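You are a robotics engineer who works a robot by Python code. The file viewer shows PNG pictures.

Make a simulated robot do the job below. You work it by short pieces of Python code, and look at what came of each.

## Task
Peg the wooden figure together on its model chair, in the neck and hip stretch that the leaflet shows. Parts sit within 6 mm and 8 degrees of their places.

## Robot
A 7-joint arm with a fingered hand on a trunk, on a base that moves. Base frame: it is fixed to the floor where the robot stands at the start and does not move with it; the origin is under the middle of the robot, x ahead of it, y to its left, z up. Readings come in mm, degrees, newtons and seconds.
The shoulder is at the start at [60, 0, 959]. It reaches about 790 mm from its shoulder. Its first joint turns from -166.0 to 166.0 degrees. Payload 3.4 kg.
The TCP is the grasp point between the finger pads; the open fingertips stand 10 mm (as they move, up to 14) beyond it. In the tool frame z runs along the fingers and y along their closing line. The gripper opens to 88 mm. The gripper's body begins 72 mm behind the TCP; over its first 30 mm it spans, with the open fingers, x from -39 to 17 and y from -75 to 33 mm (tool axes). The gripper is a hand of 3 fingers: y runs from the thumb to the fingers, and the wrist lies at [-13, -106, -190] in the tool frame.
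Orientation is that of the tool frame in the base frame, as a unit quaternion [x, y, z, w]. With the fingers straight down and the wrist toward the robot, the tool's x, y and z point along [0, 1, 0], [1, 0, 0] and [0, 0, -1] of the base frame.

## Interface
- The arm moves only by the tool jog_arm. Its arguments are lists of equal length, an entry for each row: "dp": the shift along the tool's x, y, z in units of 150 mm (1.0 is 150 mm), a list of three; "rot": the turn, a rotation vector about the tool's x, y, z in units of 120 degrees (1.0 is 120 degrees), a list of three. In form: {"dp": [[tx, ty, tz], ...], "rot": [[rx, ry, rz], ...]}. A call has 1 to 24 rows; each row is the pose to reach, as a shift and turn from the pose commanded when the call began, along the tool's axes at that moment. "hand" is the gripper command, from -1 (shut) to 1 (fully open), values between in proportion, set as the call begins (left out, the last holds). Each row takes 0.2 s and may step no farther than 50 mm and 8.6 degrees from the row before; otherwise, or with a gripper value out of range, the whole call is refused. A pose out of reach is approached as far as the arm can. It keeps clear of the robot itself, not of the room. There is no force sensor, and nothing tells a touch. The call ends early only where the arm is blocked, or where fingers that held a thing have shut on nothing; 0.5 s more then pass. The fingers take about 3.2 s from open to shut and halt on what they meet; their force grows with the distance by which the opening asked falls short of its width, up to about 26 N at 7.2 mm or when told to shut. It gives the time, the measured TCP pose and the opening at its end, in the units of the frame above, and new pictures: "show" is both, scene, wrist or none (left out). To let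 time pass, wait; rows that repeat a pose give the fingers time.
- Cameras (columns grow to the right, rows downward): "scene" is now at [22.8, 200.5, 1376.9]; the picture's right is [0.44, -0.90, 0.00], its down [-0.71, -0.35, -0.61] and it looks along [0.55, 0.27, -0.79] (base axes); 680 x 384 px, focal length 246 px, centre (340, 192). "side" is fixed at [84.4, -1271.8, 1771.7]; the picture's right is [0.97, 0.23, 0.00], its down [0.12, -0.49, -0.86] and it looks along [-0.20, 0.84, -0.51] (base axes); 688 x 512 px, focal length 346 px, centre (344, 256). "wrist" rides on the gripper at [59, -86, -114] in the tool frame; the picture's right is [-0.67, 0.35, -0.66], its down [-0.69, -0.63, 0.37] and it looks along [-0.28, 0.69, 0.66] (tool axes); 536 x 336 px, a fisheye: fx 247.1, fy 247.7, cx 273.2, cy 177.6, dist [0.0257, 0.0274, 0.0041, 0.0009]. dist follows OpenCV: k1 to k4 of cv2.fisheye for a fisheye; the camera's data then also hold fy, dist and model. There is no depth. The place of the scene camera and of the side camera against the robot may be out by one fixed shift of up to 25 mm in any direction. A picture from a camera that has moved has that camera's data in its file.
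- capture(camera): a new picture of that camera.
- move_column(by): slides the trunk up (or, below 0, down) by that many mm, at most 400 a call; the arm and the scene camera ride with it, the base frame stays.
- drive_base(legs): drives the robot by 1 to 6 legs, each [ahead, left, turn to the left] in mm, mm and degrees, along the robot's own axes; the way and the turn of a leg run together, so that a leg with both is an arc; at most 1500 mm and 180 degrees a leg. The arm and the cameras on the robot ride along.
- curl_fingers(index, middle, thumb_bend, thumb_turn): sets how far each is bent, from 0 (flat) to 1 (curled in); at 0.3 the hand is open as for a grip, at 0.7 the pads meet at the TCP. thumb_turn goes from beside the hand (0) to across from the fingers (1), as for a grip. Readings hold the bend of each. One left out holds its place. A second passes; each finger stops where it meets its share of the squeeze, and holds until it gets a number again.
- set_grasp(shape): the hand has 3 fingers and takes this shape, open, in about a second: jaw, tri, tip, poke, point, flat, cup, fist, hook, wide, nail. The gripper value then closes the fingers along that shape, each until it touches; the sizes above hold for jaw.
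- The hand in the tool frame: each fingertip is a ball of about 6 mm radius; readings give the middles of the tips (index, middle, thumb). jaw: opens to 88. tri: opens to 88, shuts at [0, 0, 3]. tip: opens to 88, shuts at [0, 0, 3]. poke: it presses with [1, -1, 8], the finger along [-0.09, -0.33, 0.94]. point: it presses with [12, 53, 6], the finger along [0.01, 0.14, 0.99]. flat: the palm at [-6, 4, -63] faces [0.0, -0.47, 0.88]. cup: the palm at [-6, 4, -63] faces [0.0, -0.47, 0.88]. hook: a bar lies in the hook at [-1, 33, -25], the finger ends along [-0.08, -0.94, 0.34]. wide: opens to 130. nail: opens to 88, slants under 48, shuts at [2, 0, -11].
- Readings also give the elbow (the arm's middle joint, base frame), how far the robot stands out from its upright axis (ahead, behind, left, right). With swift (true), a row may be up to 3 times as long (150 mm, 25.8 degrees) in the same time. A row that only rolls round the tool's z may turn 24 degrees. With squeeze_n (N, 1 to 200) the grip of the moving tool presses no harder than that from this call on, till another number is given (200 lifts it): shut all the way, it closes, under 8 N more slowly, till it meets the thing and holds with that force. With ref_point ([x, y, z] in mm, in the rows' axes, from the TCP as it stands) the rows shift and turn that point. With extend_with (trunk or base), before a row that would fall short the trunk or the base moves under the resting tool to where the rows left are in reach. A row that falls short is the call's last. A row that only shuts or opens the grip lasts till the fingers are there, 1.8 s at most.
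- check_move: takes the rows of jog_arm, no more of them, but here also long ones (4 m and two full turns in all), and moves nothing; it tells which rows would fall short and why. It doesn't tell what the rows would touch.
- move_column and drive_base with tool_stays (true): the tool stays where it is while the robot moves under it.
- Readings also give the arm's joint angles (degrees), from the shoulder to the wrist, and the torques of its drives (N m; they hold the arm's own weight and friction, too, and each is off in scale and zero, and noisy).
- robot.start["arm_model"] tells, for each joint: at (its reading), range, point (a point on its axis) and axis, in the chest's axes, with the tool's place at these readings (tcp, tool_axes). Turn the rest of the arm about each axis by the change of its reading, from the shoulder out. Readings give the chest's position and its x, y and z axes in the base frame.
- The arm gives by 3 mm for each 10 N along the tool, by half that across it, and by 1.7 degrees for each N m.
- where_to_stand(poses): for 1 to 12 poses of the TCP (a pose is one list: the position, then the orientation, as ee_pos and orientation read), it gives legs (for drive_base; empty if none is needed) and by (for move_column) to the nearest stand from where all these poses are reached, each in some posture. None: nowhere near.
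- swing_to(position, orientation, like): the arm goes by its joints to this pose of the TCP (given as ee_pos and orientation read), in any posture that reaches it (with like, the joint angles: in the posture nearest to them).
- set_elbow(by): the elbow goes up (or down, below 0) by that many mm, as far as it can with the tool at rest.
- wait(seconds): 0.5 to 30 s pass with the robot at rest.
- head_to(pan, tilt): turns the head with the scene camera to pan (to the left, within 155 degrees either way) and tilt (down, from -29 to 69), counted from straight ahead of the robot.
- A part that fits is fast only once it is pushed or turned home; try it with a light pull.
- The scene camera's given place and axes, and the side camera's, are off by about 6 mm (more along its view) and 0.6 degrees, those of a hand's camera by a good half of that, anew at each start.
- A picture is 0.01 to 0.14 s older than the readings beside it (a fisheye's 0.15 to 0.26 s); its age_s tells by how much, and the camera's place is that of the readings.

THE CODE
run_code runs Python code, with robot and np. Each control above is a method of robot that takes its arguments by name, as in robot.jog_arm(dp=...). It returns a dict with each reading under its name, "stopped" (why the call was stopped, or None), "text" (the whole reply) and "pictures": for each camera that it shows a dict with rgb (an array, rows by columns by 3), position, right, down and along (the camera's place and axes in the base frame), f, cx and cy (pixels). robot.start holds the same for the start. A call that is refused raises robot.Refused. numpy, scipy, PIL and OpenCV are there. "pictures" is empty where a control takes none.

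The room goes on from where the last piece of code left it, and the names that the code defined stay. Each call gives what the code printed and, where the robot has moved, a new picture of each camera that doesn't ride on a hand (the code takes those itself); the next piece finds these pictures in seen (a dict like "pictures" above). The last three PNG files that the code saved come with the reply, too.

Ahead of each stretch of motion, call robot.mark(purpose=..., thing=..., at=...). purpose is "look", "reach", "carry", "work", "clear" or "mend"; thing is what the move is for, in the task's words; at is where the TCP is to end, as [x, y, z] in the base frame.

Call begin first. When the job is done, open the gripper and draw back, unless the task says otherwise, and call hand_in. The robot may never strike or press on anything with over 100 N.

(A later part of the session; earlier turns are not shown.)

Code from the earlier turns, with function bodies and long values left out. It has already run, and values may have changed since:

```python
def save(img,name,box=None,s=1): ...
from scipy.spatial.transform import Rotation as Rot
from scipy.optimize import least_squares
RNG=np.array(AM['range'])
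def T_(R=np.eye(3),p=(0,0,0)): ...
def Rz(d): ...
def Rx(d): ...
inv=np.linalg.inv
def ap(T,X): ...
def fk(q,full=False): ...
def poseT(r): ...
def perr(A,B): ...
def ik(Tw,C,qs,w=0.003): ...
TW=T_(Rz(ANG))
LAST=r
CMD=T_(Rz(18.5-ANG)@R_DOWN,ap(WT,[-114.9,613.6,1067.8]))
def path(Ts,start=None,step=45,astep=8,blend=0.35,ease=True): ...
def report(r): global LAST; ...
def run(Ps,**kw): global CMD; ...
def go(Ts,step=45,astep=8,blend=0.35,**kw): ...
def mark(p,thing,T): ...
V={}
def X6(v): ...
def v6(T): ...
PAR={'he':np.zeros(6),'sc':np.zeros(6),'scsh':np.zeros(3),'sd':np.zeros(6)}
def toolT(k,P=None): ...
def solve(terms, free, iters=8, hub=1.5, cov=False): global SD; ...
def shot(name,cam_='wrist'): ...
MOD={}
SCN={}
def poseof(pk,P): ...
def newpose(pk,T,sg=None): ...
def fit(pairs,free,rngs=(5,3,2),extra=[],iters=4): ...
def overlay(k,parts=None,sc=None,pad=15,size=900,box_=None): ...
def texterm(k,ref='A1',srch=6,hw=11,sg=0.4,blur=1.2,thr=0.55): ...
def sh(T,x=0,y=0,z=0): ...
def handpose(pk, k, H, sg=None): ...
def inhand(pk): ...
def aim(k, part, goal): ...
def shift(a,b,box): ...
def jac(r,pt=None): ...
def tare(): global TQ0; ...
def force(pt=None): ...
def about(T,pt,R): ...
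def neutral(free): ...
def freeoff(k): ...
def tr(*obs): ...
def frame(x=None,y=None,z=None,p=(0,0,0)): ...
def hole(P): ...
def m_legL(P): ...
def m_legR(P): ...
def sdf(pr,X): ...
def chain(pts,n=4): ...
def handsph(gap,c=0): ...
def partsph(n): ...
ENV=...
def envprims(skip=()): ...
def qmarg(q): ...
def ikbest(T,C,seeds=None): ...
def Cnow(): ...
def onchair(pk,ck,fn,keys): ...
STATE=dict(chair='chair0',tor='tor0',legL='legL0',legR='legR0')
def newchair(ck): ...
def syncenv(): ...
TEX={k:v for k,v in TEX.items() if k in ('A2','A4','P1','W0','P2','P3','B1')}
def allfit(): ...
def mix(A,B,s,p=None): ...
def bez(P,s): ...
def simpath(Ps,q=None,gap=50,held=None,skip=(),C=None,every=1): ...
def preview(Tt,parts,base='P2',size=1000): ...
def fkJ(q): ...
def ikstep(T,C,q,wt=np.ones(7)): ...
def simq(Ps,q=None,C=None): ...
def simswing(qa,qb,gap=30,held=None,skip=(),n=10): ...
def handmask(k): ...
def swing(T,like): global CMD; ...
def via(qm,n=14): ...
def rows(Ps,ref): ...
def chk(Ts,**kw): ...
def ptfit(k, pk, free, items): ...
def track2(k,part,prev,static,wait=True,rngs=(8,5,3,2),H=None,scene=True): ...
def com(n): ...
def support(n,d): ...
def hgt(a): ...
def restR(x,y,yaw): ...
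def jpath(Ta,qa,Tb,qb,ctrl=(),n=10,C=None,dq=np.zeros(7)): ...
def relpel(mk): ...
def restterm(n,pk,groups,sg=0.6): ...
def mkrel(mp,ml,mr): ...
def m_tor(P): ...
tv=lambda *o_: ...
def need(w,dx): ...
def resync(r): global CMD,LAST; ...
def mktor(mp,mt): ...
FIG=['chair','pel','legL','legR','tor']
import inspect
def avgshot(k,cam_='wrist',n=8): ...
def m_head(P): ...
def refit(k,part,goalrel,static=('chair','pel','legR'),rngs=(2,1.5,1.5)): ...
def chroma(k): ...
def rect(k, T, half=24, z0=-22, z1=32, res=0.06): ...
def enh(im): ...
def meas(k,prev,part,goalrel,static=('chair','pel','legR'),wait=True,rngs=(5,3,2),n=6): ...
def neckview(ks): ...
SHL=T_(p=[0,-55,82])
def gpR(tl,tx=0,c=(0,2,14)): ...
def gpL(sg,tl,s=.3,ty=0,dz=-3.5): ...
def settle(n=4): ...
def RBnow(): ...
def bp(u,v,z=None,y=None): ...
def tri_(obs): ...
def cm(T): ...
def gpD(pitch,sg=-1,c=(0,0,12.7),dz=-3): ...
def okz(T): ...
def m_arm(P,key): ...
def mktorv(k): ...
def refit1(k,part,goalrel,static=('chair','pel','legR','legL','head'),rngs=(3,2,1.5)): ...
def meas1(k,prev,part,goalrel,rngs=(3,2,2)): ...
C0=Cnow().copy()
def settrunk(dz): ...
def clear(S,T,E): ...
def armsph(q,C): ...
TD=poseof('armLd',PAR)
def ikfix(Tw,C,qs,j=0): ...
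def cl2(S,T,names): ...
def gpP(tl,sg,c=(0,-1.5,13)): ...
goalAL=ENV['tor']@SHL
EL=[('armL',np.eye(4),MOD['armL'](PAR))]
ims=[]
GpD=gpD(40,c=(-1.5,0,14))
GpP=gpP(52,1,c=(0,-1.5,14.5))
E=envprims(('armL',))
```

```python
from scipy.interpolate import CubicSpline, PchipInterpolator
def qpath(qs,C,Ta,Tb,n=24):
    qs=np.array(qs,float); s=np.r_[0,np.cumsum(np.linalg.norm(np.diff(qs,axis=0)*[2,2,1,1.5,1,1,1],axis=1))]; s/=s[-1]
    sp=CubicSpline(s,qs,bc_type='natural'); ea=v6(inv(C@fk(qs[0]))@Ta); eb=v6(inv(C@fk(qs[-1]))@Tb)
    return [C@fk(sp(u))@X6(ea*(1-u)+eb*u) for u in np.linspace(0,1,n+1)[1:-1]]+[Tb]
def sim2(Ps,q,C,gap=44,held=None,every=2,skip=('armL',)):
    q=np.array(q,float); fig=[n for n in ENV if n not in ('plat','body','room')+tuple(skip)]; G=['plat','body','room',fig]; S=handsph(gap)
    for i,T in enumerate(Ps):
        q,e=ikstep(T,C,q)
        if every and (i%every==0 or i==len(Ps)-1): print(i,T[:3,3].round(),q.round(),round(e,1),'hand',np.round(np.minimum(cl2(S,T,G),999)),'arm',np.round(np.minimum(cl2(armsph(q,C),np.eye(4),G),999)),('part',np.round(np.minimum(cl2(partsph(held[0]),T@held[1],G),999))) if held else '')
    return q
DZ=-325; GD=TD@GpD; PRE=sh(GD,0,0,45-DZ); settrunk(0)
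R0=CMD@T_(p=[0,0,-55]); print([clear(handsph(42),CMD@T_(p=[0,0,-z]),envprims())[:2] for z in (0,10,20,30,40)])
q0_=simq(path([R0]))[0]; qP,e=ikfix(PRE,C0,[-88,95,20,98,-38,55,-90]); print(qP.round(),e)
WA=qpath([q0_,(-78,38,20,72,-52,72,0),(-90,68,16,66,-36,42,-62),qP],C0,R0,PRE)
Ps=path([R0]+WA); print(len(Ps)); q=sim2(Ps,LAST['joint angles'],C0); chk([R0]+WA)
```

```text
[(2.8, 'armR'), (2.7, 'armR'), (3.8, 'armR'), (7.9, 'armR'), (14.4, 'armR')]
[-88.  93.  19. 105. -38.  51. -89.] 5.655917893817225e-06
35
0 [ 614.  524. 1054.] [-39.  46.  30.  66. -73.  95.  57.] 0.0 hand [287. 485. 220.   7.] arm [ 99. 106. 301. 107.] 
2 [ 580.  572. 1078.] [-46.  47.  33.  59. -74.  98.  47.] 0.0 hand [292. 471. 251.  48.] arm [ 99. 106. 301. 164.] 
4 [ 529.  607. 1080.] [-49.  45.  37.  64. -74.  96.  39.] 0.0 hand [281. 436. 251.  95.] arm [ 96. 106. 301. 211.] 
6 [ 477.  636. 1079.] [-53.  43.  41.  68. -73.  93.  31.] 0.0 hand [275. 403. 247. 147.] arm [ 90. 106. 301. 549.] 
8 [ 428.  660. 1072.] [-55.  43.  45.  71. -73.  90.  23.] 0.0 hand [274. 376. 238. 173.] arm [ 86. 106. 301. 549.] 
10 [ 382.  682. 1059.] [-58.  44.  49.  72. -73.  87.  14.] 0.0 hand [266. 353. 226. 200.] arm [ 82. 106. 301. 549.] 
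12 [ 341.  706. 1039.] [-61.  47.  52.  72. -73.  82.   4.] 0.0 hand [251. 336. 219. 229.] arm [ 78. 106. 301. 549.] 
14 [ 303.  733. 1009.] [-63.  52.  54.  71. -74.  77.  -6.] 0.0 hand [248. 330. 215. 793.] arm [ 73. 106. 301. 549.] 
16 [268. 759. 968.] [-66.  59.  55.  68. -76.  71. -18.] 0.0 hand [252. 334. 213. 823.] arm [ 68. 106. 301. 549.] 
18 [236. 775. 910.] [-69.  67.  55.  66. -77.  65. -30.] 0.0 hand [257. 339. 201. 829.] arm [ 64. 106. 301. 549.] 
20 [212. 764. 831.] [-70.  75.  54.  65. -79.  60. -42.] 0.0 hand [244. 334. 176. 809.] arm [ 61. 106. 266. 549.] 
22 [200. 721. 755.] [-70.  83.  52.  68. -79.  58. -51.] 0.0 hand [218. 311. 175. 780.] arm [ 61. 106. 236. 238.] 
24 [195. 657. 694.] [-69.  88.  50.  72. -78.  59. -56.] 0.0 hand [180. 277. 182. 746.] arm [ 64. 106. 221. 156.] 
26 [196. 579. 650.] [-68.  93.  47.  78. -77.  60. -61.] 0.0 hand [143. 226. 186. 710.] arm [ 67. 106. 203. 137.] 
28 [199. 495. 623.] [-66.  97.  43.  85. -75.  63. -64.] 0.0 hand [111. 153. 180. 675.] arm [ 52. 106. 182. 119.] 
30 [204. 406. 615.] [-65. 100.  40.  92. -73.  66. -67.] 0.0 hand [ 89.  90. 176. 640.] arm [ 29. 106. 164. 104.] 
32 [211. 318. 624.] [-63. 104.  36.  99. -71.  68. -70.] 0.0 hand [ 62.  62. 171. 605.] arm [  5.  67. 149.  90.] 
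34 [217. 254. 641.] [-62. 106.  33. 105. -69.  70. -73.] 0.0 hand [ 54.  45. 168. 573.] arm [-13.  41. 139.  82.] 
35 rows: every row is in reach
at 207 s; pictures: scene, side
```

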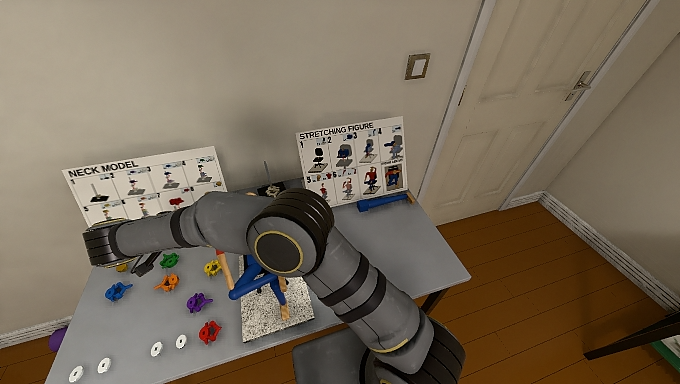

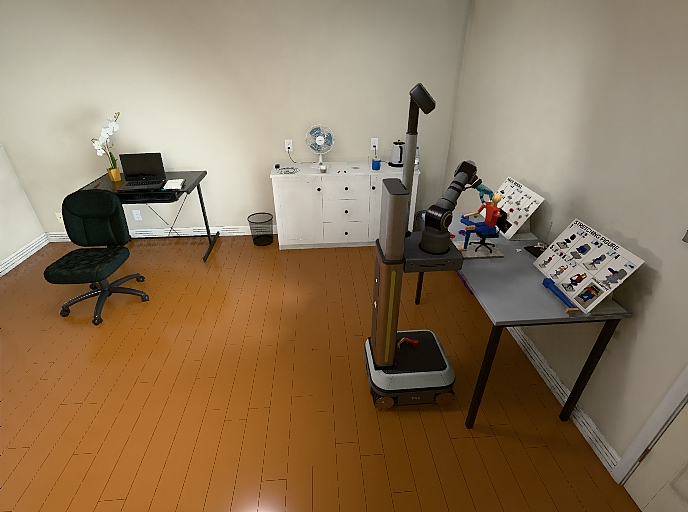

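```python
# run the last part backwards from the wanted posture to find the posture to swing to
TM=Ps[17]; back=Ps[17:][::-1]; qM=np.array(qP)
for T in back: qM,e=ikstep(T,C0,qM)
print('qM',qM.round())
P2=path(Ps[18:],start=TM); q=sim2(P2,qM,C0,every=2)
T1=Ps[6]; q1=simq(Ps[:7])[0]
fig=[n for n in ENV if n not in ('plat','body','room','armL')]; G=['plat','body','room',fig]
for s in np.linspace(0,1,7):
    qq=q1+(qM-q1)*s; T=C0@fk(qq); print(T[:3,3].round(),np.round(cl2(handsph(44),T,G)),np.round(cl2(armsph(qq,C0),np.eye(4),G)))
for dz in (-100,-200,-260,-325):
    C=settrunk(dz); print(dz,np.round(cl2(handsph(44),C@fk(q),G)),np.round(cl2(armsph(q,C),np.eye(4),G)))
sim2(path([GD],start=C@fk(q),step=20),q,C,every=1); settrunk(0)
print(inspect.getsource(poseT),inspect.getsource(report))
```

```text
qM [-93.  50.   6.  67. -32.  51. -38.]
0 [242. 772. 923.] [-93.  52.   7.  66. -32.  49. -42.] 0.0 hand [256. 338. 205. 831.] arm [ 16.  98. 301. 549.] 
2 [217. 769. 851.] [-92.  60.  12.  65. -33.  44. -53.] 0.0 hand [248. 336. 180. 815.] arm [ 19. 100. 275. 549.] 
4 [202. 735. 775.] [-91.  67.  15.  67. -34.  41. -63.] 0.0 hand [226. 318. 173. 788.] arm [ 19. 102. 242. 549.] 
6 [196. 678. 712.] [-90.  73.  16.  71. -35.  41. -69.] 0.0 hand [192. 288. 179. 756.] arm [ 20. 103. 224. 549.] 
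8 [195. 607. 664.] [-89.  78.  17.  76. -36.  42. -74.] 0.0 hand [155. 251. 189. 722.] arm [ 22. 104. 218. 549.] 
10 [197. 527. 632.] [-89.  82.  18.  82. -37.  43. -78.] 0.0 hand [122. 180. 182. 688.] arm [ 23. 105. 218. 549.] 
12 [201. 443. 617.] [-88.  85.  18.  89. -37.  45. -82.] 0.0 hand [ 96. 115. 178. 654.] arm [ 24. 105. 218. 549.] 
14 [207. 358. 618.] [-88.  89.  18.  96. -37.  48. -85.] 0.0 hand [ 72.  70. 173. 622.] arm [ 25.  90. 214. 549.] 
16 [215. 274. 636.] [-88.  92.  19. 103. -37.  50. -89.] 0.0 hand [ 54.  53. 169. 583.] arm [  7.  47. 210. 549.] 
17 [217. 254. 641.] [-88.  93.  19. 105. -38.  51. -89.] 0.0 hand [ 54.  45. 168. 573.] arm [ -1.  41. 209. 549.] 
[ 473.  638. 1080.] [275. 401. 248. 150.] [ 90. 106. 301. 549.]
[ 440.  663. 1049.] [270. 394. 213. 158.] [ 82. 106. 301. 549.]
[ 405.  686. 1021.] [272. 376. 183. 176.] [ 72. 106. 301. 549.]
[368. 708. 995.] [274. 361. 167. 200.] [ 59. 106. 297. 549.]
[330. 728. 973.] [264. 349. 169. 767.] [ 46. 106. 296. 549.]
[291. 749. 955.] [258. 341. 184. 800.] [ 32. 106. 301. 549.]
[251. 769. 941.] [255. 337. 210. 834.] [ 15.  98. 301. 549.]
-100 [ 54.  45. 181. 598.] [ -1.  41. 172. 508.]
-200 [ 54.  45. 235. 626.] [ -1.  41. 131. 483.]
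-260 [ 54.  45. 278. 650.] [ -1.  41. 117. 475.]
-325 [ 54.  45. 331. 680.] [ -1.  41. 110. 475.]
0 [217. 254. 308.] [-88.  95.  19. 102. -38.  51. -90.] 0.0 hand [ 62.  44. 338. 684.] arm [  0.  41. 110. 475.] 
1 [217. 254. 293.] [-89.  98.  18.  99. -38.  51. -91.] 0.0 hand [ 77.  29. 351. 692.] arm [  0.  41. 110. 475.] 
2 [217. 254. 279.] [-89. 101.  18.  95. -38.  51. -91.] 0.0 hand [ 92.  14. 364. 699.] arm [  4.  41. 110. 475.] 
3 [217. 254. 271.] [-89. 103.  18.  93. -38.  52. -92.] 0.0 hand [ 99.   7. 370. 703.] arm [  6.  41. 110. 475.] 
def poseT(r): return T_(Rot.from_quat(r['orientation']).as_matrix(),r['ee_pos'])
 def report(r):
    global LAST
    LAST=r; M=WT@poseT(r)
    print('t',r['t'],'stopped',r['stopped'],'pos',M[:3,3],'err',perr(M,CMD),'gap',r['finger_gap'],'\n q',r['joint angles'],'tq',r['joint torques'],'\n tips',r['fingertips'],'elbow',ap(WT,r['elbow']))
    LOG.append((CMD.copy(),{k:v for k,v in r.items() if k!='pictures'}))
at 207 s; pictures: none, as the robot has not moved
```

```python
T1=Ps[6]; P1=path([R0,Ps[3],T1],step=40); P1=[CMD@T_(p=[0,0,-10])]+P1
sim2(P1,LAST['joint angles'],C0,gap=42,every=1)
mark('clear','right arm',T1)
r=run([sh(CMD,0,0,0.8)],hand=0.0)
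if r['stopped'] is None and r['finger_gap']<36: report(robot.wait(seconds=.5))
print(LAST['finger_gap'])
if LAST['finger_gap']>36:
    r=run(P1)
    settle(6); shot('V11'); avgshot('V11',n=4); SCN['V11']={n:STATE[n] for n in FIG}; shot('SV11','scene'); SCN['SV11']=dict(SCN['V11'])
    fit([('V11',n) for n in FIG],['v_V11'],(5,3)); TEX['V11']=texterm('V11')
    print(fit([('V11',n) for n in FIG],['v_V11','m_tor4','m_armR'],(3,2),[TEX['V11']]),PAR['m_tor4'],PAR['m_armR'],SD['m_armR'])
    save(overlay('V11',None,box_=(0,0,536,336),size=1400),'a.png')
```

```text
0 [ 615.  512. 1042.] [-37.  44.  31.  71. -72.  93.  59.] 0.0 hand [279. 478. 213.   3.] arm [ 99. 106. 294.  91.] 
1 [ 614.  521. 1051.] [-39.  45.  31.  68. -73.  95.  57.] 0.0 hand [286. 483. 219.   5.] arm [ 99. 106. 301. 103.] 
2 [ 609.  546. 1073.] [-43.  49.  31.  57. -74.  99.  52.] 0.0 hand [300. 491. 236.  29.] arm [ 99. 106. 301. 135.] 
3 [ 587.  565. 1077.] [-45.  47.  32.  60. -74.  98.  48.] 0.0 hand [294. 475. 251.  42.] arm [ 99. 106. 301. 156.] 
4 [ 563.  584. 1079.] [-47.  46.  34.  62. -74.  97.  44.] 0.0 hand [288. 458. 251.  60.] arm [ 98. 106. 301. 179.] 
5 [ 539.  600. 1079.] [-49.  45.  36.  64. -74.  96.  41.] 0.0 hand [282. 441. 251.  84.] arm [ 96. 106. 301. 201.] 
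6 [ 514.  614. 1079.] [-50.  44.  38.  66. -74.  95.  37.] 0.0 hand [277. 425. 249. 109.] arm [ 95. 106. 301. 223.] 
7 [ 490.  629. 1079.] [-52.  43.  40.  67. -73.  94.  33.] 0.0 hand [275. 410. 248. 136.] arm [ 92. 106. 301. 244.] 
8 [ 477.  636. 1079.] [-53.  43.  41.  68. -73.  93.  31.] 0.0 hand [275. 403. 247. 147.] arm [ 90. 106. 301. 549.] 
t 208.8 stopped None pos [ 615.01  505.86 1036.3 ] err [0.13 0.55 0.59 0.21 0.03 0.08] gap 42.4 
 q [-35.9, 43.2, 30.5, 74.1, -72.2, 91.5, 60.1] tq [-0.33, -9.68, 1.38, -5.66, -0.73, 0.12, 0.02] 
 tips [[5.0, 27.0, 3.4], [-10.9, 27.1, 2.8], [0.0, -29.7, 2.7]] elbow [ 385.55  347.32 1269.7 ]
42.4
t 211.3 stopped None pos [ 475.43  635.54 1077.7 ] err [-1.95 -0.42 -1.32 -0.06  0.09  0.05] gap 43.3 
 q [-52.0, 42.5, 41.0, 69.3, -72.9, 92.5, 31.4] tq [0.11, -9.61, 1.99, -5.81, -0.8, 0.04, 0.03] 
 tips [[5.0, 27.0, 3.4], [-10.9, 27.1, 2.8], [0.0, -29.7, 2.7]] elbow [ 333.21  381.66 1275.2 ]
V11 tool err by camera [-2.05 -1.1  -2.21 -0.05  0.11  0.1 ]
V11 noise 1.78 1.48
(656, 0.7173323292712923, 0.31140486207116264) [ 0.35  1.11  0.62 -0.13  0.22  0.48] [-0.06 -0.01  0.67  1.41 -0.92 -0.5 ] [0.36 0.31 0.28 0.81 0.65 0.99]
at 211 s; pictures: scene, side, a.png
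```

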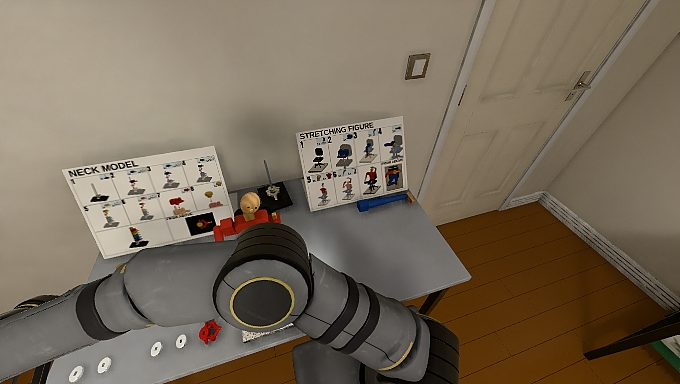

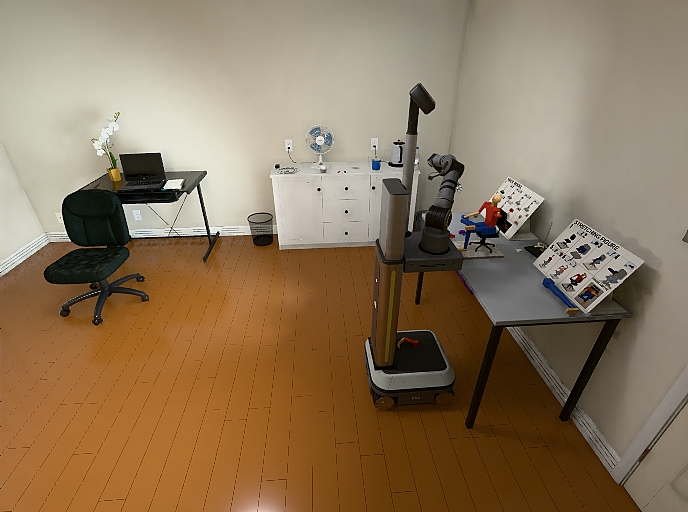

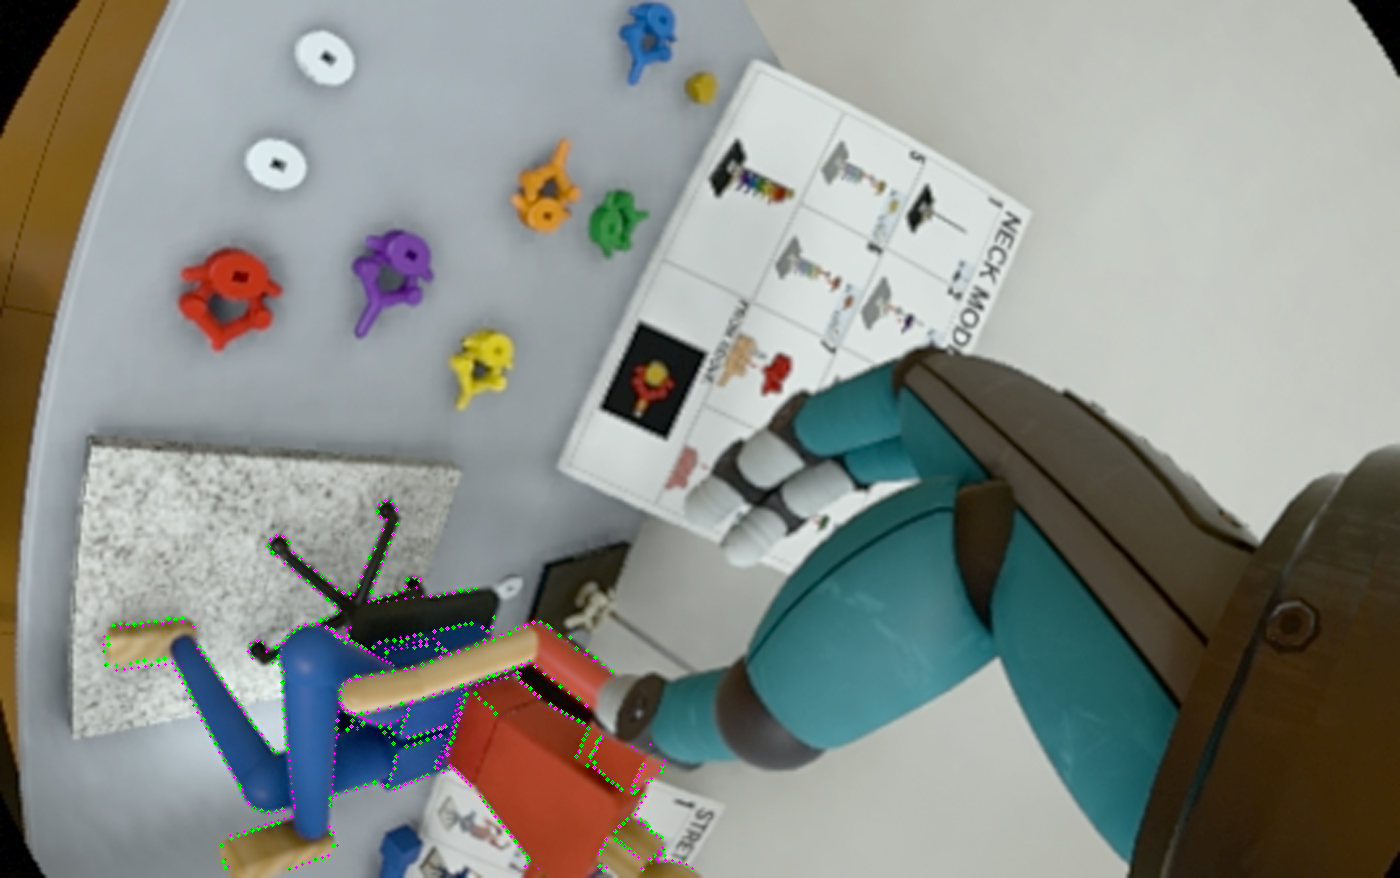

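```python
syncenv(); DZ=-315; GD=TD@GpD; PRE=sh(GD,0,0,38-DZ)
mark('mend','left arm',GD)
Tb=TW@TM
r=robot.swing_to(position=Tb[:3,3].tolist(),orientation=Rot.from_matrix(Tb[:3,:3]).as_quat().tolist(),like=[float(x) for x in qM])
CMD=TM.copy(); report(r); print(r['trunk travel left (down, up)'],r['robot x, y, heading'])
W2=[sh(T,0,0,-17*(i+1)/len(Ps[18:])) for i,T in enumerate(Ps[18:])]; print(W2[-1][:3,3],PRE[:3,3])
P2=path(W2); q=sim2(P2,LAST['joint angles'],C0,every=3); chk(W2+[sh(PRE,0,0,-45)])
shot('SV12','scene'); SCN['SV12']=dict(SCN['V11']); print(fit([('SV12',n) for n in FIG],['v_SV12'],(3,2)))
save(overlay('SV12'),'a.png')
```

```text
t 213.8 stopped None pos [251.38 769.6  942.  ] err [ 0.17  0.94  0.76 -0.1  -0.21 -0.11] gap 43.2 
 q [-92.4, 49.2, 7.0, 67.2, -33.2, 50.9, -37.7] tq [-0.14, -10.27, 0.25, -6.64, -0.23, -0.06, -0.07] 
 tips [[5.0, 27.0, 3.4], [-9.8, 28.6, 2.3], [0.0, -29.7, 2.7]] elbow [ 216.69  432.28 1245.8 ]
[-572.0, 18.0] [100.6, 253.7, 18.4]
[217.31 253.55 624.47] [217.31 253.55 624.47]
0 [242. 772. 922.] [-92.  52.   8.  66. -33.  49. -41.] 0.0 hand [256. 338. 204. 831.] arm [ 18.  99. 301. 549.] 
3 [208. 756. 809.] [-91.  65.  14.  65. -35.  42. -58.] 0.0 hand [238. 329. 173. 802.] arm [ 20. 102. 255. 549.] 
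6 [196. 679. 706.] [-90.  74.  17.  70. -37.  41. -69.] 0.0 hand [193. 289. 179. 756.] arm [ 21. 103. 223. 549.] 
9 [196. 570. 637.] [-89.  82.  18.  77. -38.  43. -76.] 0.0 hand [143. 217. 184. 706.] arm [ 23. 104. 218. 549.] 
12 [201. 445. 605.] [-88.  88.  18.  86. -38.  46. -82.] 0.0 hand [106. 116. 178. 655.] arm [ 24. 106. 216. 549.] 
15 [211. 316. 610.] [-88.  94.  19.  96. -38.  49. -87.] 0.0 hand [ 74.  62. 171. 608.] arm [ 25.  66. 206. 549.] 
17 [217. 254. 624.] [-88.  97.  19. 100. -39.  51. -90.] 0.0 hand [ 71.  45. 168. 577.] arm [ -0.  41. 202. 549.] 
19 rows: every row is in reach
(312, 0.8413262715167941, 0.3756393628630989)
at 214 s; pictures: scene, side, a.png
```

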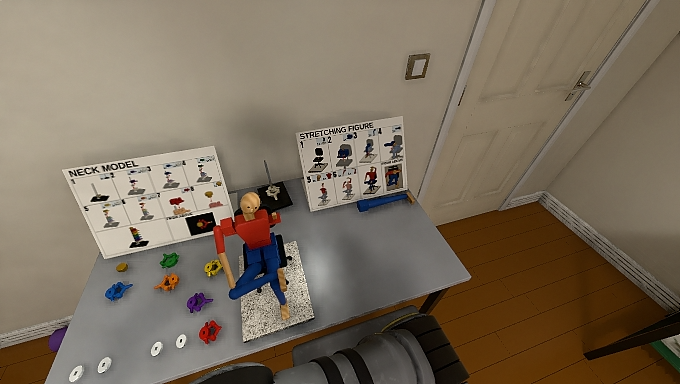

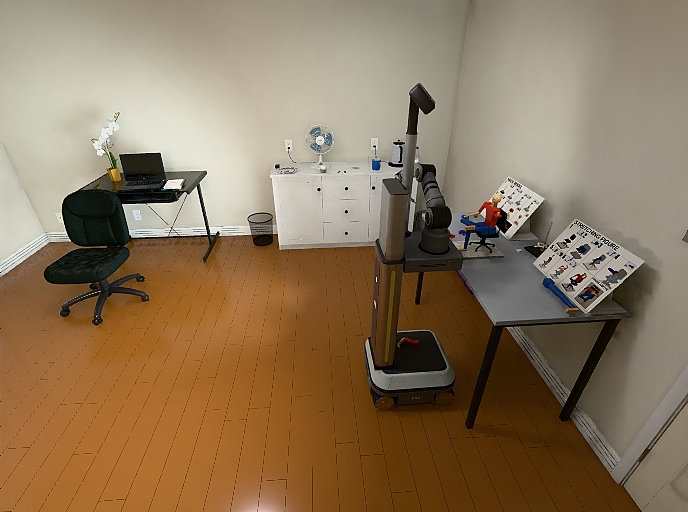

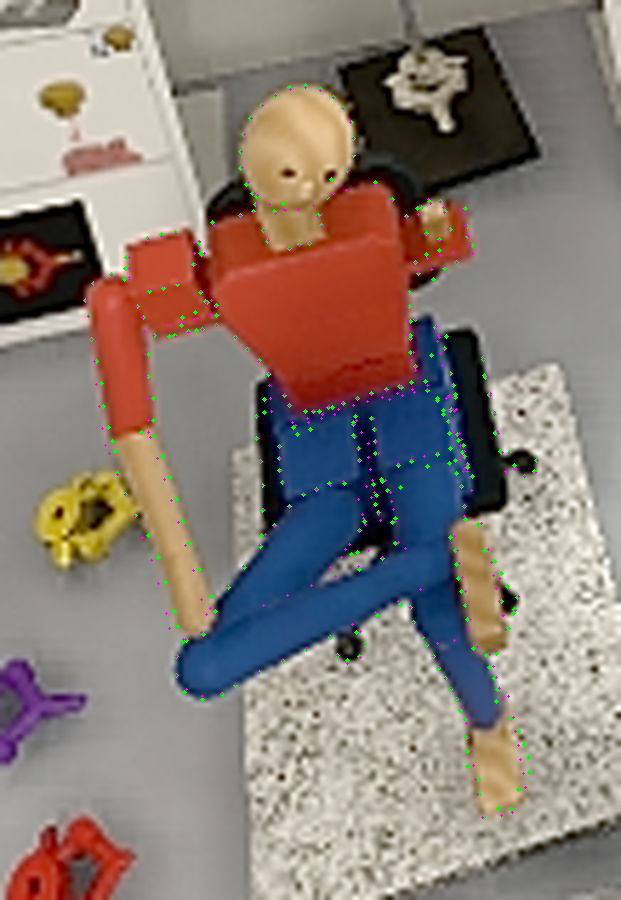

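```python
r=run(P2)
settle(6); shot('X1'); avgshot('X1',n=4); SCN['X1']={'armL':'armLd'}; SCN['V5']['armL']='armLd'
save(overlay('X1',None,box_=(0,0,536,336),size=1400),'a.png')
print(fit([('X1','armL'),('V5','armL'),('DU5','armL')],['armLd','v_X1'],(4,3,2)),PAR['armLd'],SD['armLd'])
q=np.array(LAST['joint angles'])
for dz in (-200,-315):
    C=settrunk(dz); print(dz,np.round(cl2(handsph(44),C@fk(q),G)),np.round(cl2(armsph(q,C),np.eye(4),G)))
settrunk(0); print(LAST['stands out'])
```

```text
t 218.7 stopped None pos [216.64 253.54 625.6 ] err [-0.68 -0.01  1.13 -0.26 -0.08 -0.27] gap 43.2 
 q [-87.4, 96.8, 18.6, 101.4, -39.2, 50.9, -89.3] tq [-0.56, -6.29, 1.41, 1.08, 0.32, 0.38, -0.05] 
 tips [[5.0, 27.0, 3.4], [-9.8, 28.6, 2.3], [0.0, -29.7, 2.7]] elbow [ 228.8   466.63 1038.9 ]
X1 tool err by camera [-0.04 -2.5   1.3  -0.3  -0.18 -0.1 ]
X1 noise 2.13 1.0
(66, 0.947348515927039, 0.4145951084881315) [ 47.48  41.85 139.17 252.02] [0.65 0.68 0.65 1.56]
-200 [ 69.  46. 243. 629.] [ -2.  42. 123. 483.]
-315 [ 69.  46. 334. 680.] [ -2.  42. 110. 474.]
[252.0, 261.0, 316.0, 266.0]
at 219 s; pictures: scene, side, a.png
```

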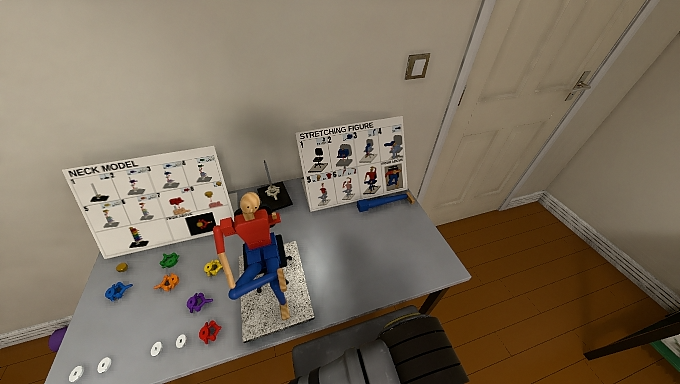

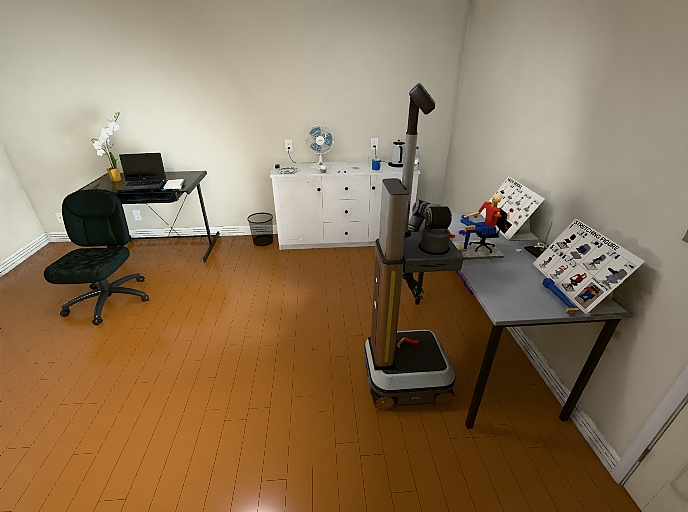

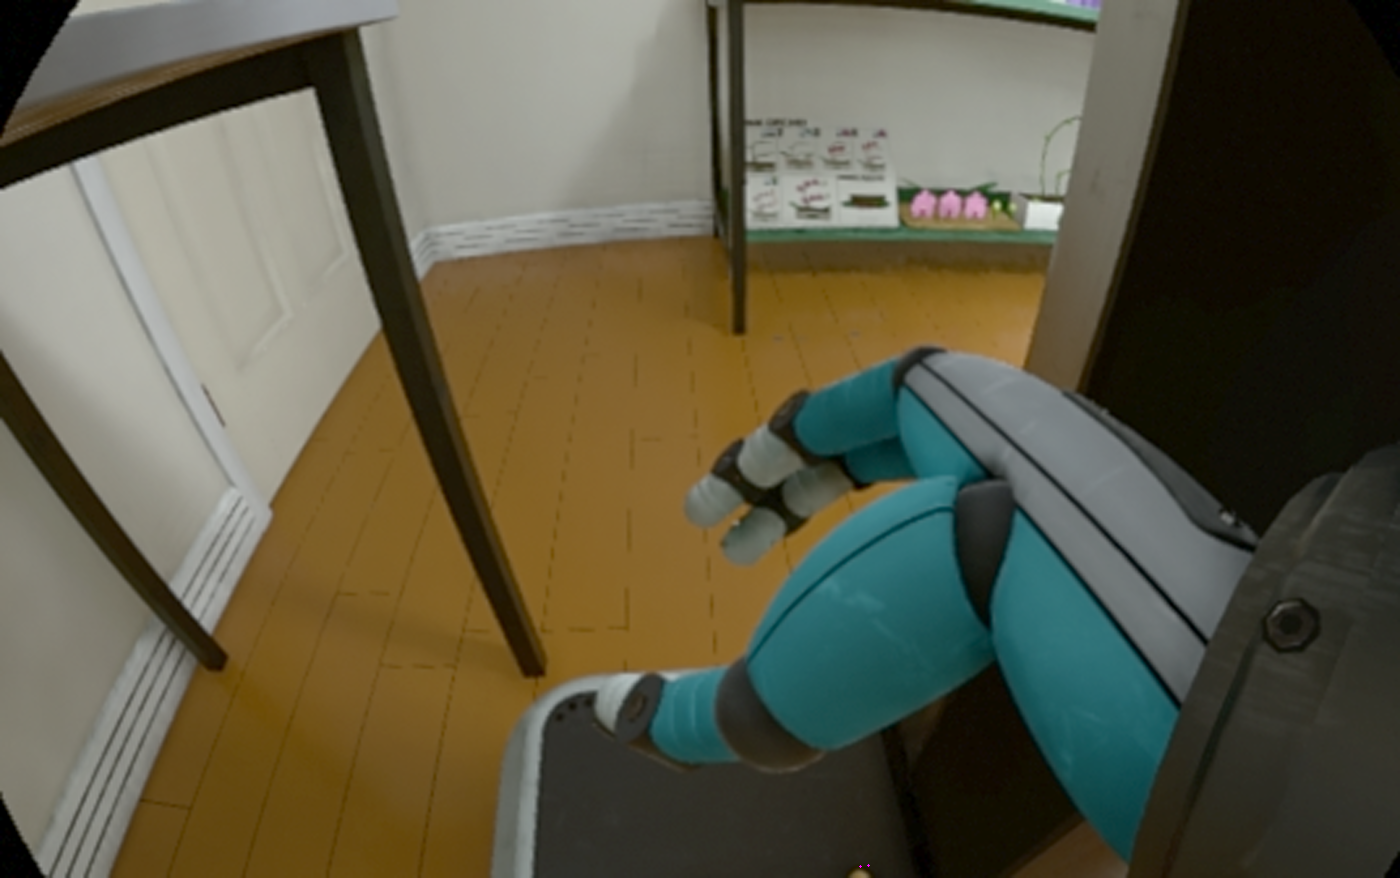

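```python
CB=CMD.copy()
r=robot.move_column(by=DZ)
CMD=sh(CB,0,0,DZ); report(r); print(r['chest position'],r['trunk travel left (down, up)'])
settle(6); shot('X2'); avgshot('X2',n=4)
newpose('armLd2',poseof('armLd',PAR),[10,10,10,8,1,1]); SCN['X2']={'armL':'armLd2'}
save(overlay('X2',None,box_=(0,0,536,336),size=1200),'a.png')
print(fit([('X2','armL')],['armLd2'],(10,8,5,3,2)),PAR['armLd2'],SD['armLd2'])
save(overlay('X2',None,size=1200),'b.png')
```

```text
t 223.2 stopped None pos [218.26 252.7  310.2 ] err [ 0.95 -0.85  0.73 -0.26 -0.08 -0.27] gap 43.2 
 q [-87.7, 97.0, 18.4, 101.0, -38.7, 50.8, -89.8] tq [-0.93, -6.15, 1.52, 1.2, 0.33, 0.36, -0.03] 
 tips [[5.0, 27.0, 3.4], [-9.8, 28.6, 2.3], [0.0, -29.7, 2.7]] elbow [225.81 470.41 720.7 ]
[98.0, 255.8, 786.8] [-257.0, 333.0]
X2 tool err by camera [-0.72 -1.37  2.62 -0.2  -0.12 -0.1 ]
X2 noise 1.94 1.28
(92, 0.5079833214862829, 0.3185099702841039) [ 5.84 -4.81 -0.07 -0.38  0.08 -0.89] [0.71 0.31 0.14 0.25 0.52 0.55]
at 223 s; pictures: scene, side, a.png, b.png
```

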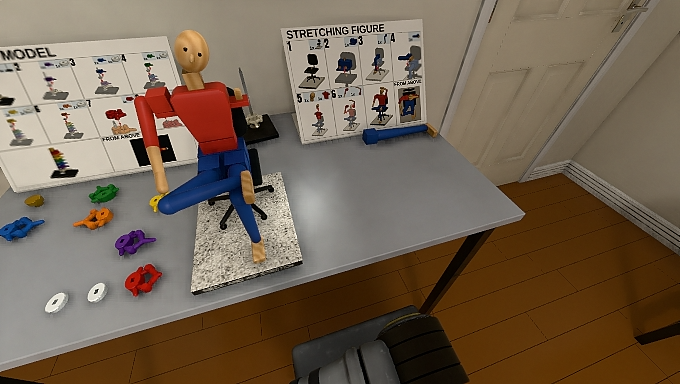

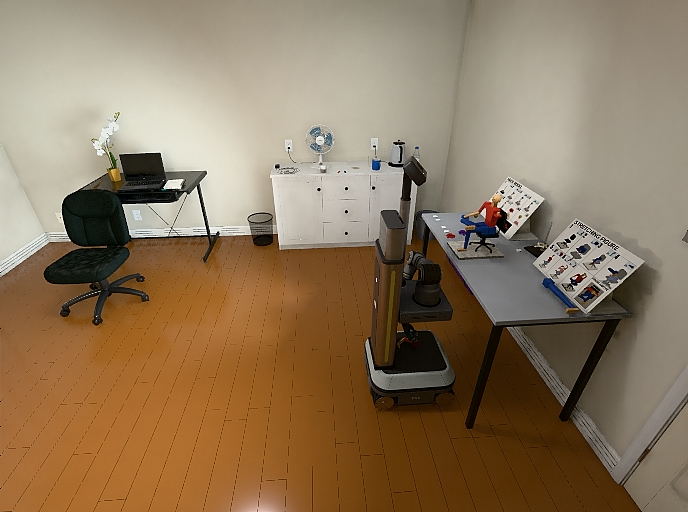

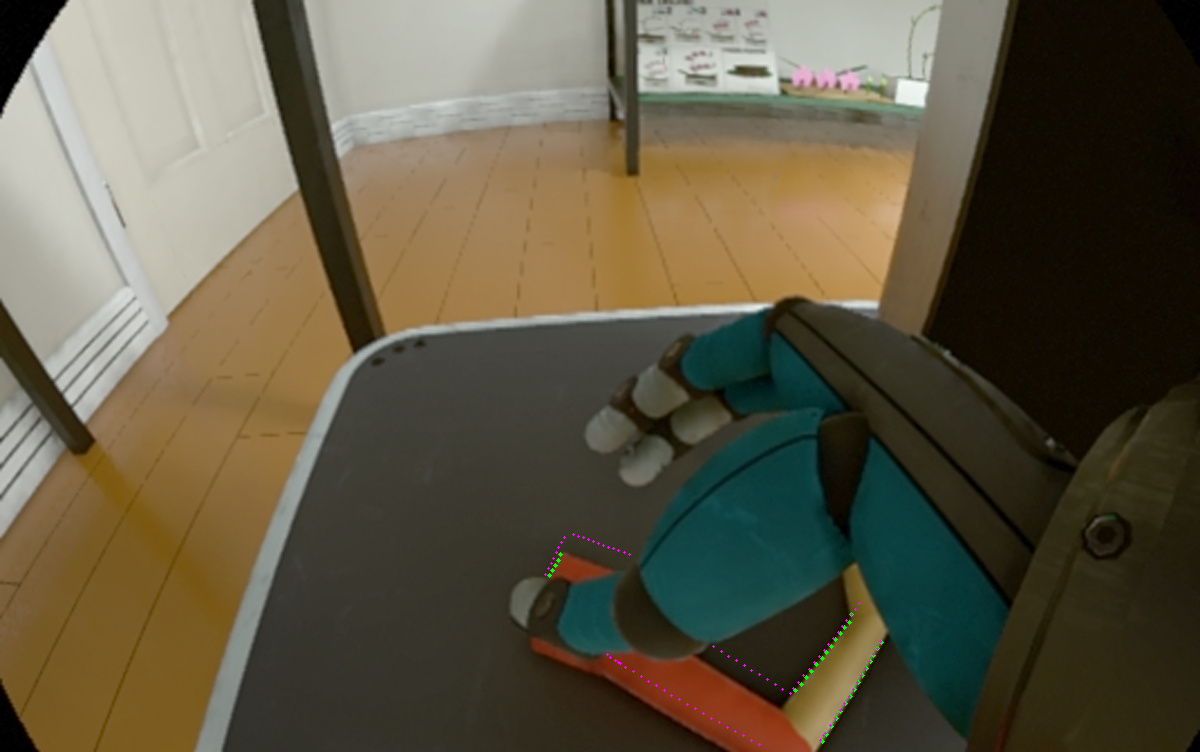

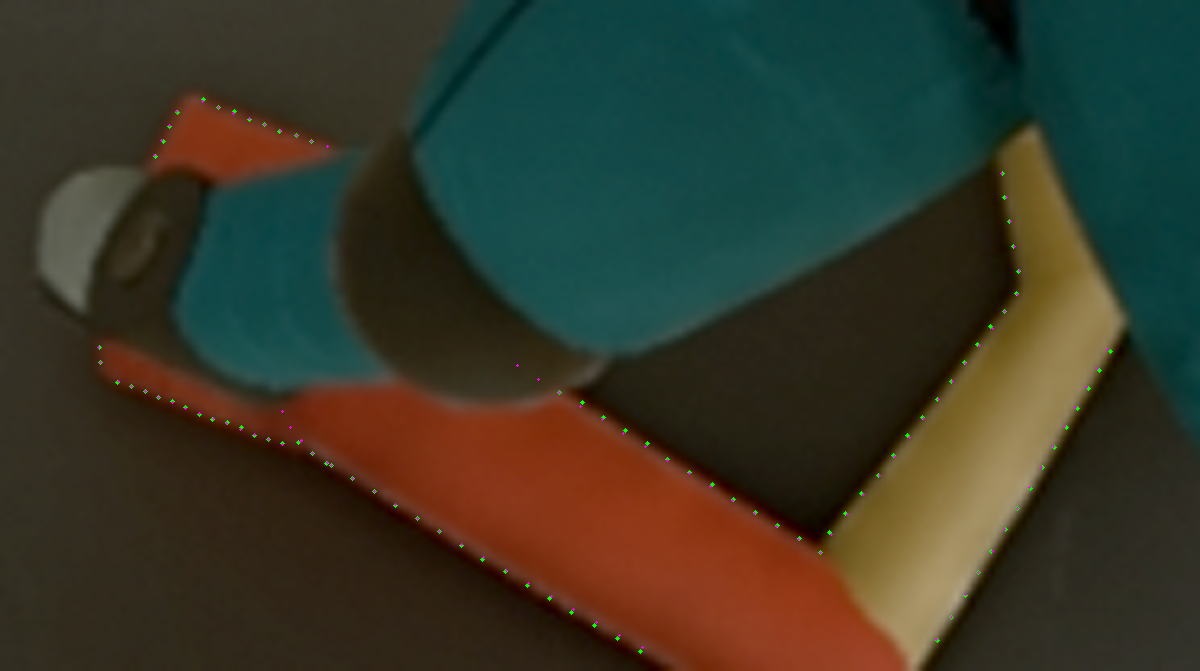

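```python
shot('SX2','scene'); avgshot('SX2','scene',n=4); SCN['SX2']=dict(SCN['V11'])
TD=poseof('armLd2',PAR); ENV['armL']=TD; STATE['armL']='armLd2'; GD=TD@GpD; e=perr(toolT('X2'),CMD)[:3]; GDc=sh(GD,*(-e)); print(GD[:3,3],GDc[:3,3])
oks={d:chk([sh(GDc,0,0,25),sh(GDc,0,0,d)]) for d in (3,1.5,0,-2)}
d=min([k for k,v in oks.items() if v and k>=1.5],default=None); print(d)
if d is not None:
    r=go([sh(GDc,0,0,25),sh(GDc,0,0,d)],step=15)
    settle(6); shot('X3'); avgshot('X3',n=4); SCN['X3']={'armL':'armLd2'}
    print(fit([('X3','armL')],['v_X3'],(6,4,3)),fit([('X2','armL'),('X3','armL')],['armLd2','v_X3','v_X2'],(3,2)),PAR['armLd2'],perr(toolT('X3'),CMD))
    TD=poseof('armLd2',PAR); print('tool vs wanted',v6(inv(TD@GpD)@toolT('X3')))
    print('tips in part',ap(inv(TD)@toolT('X3'),V['X3']['tips']).round(1).tolist())
    save(overlay('X3',None,box_=(150,100,500,336),size=1300),'a.png')
```

```text
SX2 noise 1.08 0.92
[219.69 257.6  265.8 ] [220.41 258.97 263.19]
1 rows: every row is in reach
2 rows: every row is in reach
2 rows: every row is in reach
2 rows: would fall short: row 2 (row 2: the arm would meet the robot's body; short by 3.0 mm and 0.0 degrees; no clear posture reaches the last pose from here; it does with the base 0.0 mm ahead and 300.0 to the left; with extend_with the robot looks for a place from which the rows are in reach)
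1.5
t 224.9 stopped None pos [220.35 257.28 266.7 ] err [-0.05 -1.69  2.01 -0.08 -0.13  0.04] gap 43.2 
 q [-89.1, 105.6, 17.5, 89.4, -39.4, 52.3, -92.0] tq [-0.31, -6.75, 1.1, 1.29, 0.27, 0.31, -0.03] 
 tips [[5.0, 27.0, 3.4], [-9.8, 28.6, 2.3], [0.0, -29.7, 2.7]] elbow [221.96 457.37 685.1 ]
X3 tool err by camera [ 0.95 -2.09  2.58 -0.08 -0.13  0.03]
X3 noise 2.13 2.31
(125, 0.8763013043815768, 0.506722011519155) (217, 0.745480837000336, 0.3570740577187173) [ 5.07 -4.9  -1.11 -0.59  0.79 -0.19] [-0.04 -1.6   2.56  0.01 -0.04  0.07]
tool vs wanted [ 0.4   0.04 -0.65  0.47 -0.67  0.58]
tips in part [[-5.7, 28.1, 8.9], [2.8, 29.5, 21.1], [-3.8, -28.7, 13.1]]
at 225 s; pictures: scene, side, a.png
```

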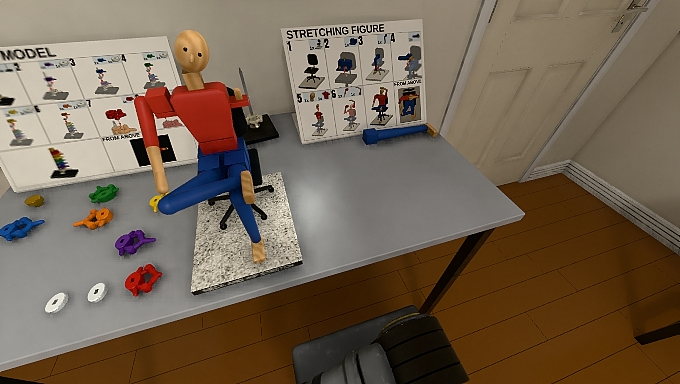

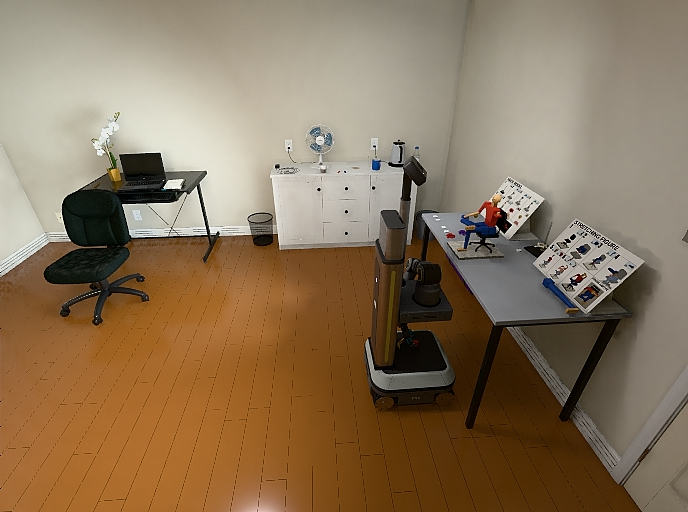

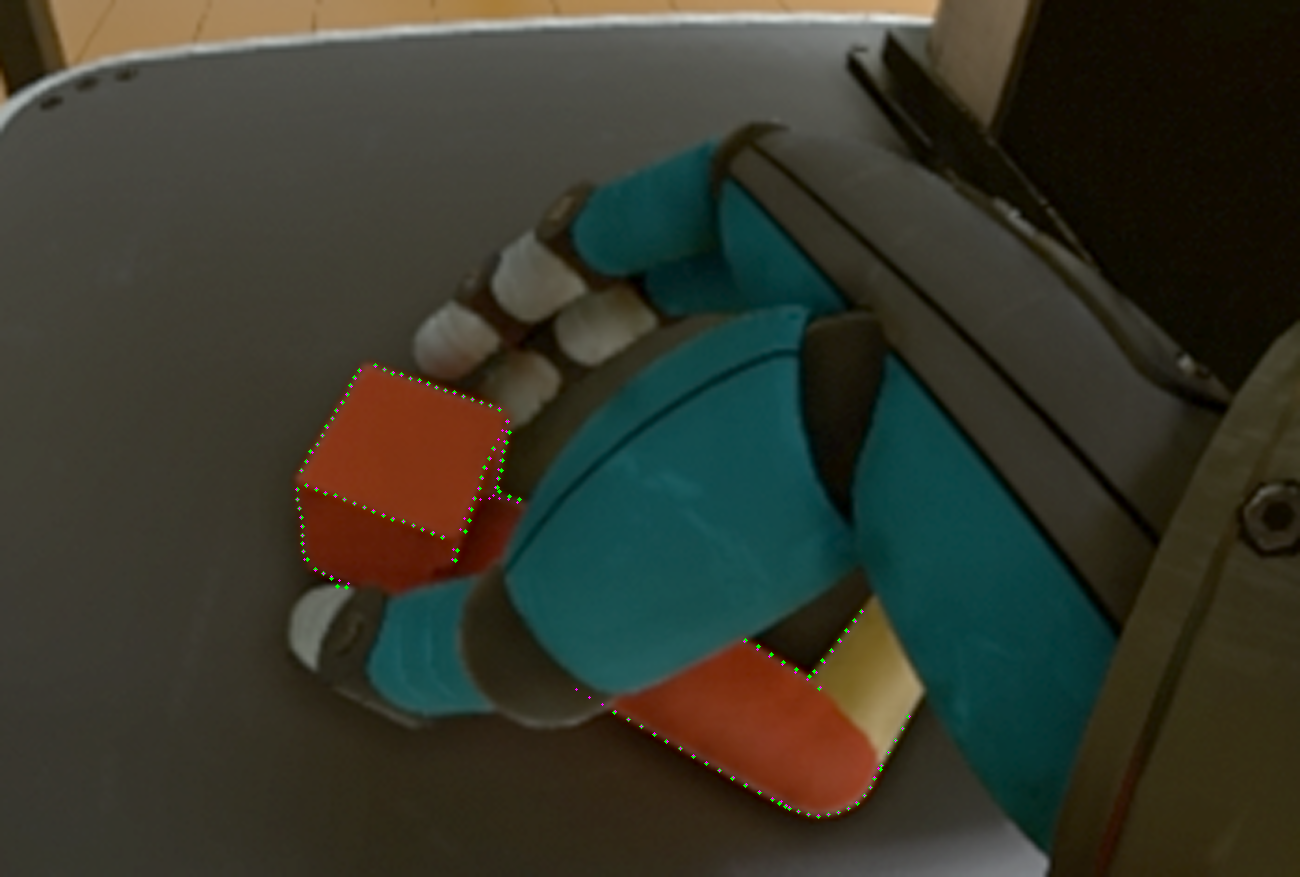

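```python
def grip(k,prev,part='armL',H0=None,rngs=(6,3,2),n=3):
    settle(5); shot(k); avgshot(k,n=n); SCN[k]={part:part+'_'+k}
    hk=handpose(part+'_'+k,k,inhand(part+'_'+prev) if H0 is None else H0,[4,4,4,8,8,8]); res=fit([(k,part)],[hk],rngs); H=inhand(part+'_'+k)
    print(k,res,'slip',PAR[hk],'sd',SD[hk],'\n tips in part',ap(inv(H),V[k]['tips']).round(1).tolist()); return H,res,PAR[hk]
r=run([CMD],hand=-1,squeeze_n=12)
H,res,sl=grip('X4',None,H0=inv(toolT('X3'))@TD)
save(overlay('X4',None,box_=(150,100,500,336),size=1000),'a.png')
if 16<LAST['finger_gap']<28 and np.abs(sl).max()<7:
    r=go([sh(CMD,0,0,38)],step=16)
    H,res,sl=grip('X5','X4')
    save(overlay('X5',None,box_=(150,100,500,336),size=1000),'b.png')
```

```text
t 226.6 stopped None pos [219.97 257.41 266.5 ] err [-0.43 -1.56  1.81 -0.08 -0.13  0.04] gap 20.0 
 q [-89.1, 105.7, 17.6, 89.3, -39.4, 52.4, -92.0] tq [-0.38, -6.45, 1.25, 1.0, 0.27, 0.34, -0.02] 
 tips [[4.5, 13.9, 3.2], [-9.7, 15.0, 2.2], [-0.1, -19.4, 1.6]] elbow [221.96 457.37 685.1 ]
X4 tool err by camera [ 0.57 -1.95  2.27 -0.08 -0.13  0.02]
X4 noise 1.37 1.87
X4 (111, 0.7373748321820344, 0.40166714585289487) slip [ 0.64 -2.23  0.26 -1.12 -1.36  0.38] sd [0.36 0.22 0.06 0.21 0.38 0.52] 
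 tips in part [[-6.0, 17.1, 9.6], [2.5, 17.7, 21.1], [-4.9, -16.4, 13.4]]
t 227.9 stopped None pos [219.75 259.68 303.3 ] err [-0.65  0.71  0.61 -0.08 -0.13  0.04] gap 20.0 
 q [-88.0, 97.7, 18.3, 99.5, -39.6, 51.1, -89.4] tq [0.06, -7.03, 1.36, 1.38, 0.43, 0.4, -0.07] 
 tips [[4.5, 13.9, 3.2], [-9.2, 16.3, 3.3], [-0.1, -19.4, 1.6]] elbow [227.57 466.39 717.8 ]
X5 tool err by camera [-0.39 -2.19  1.64  0.05 -0.08 -0.07]
X5 noise 4.66 0.99
X5 (109, 0.6557748772725475, 0.39100620726311675) slip [-0.76 -0.16 -0.05  0.24  2.44 -0.5 ] sd [0.38 0.24 0.07 0.21 0.38 0.5 ] 
 tips in part [[-5.8, 17.2, 9.4], [2.8, 19.3, 20.1], [-4.6, -16.2, 13.4]]
at 228 s; pictures: scene, side, a.png, b.png
```

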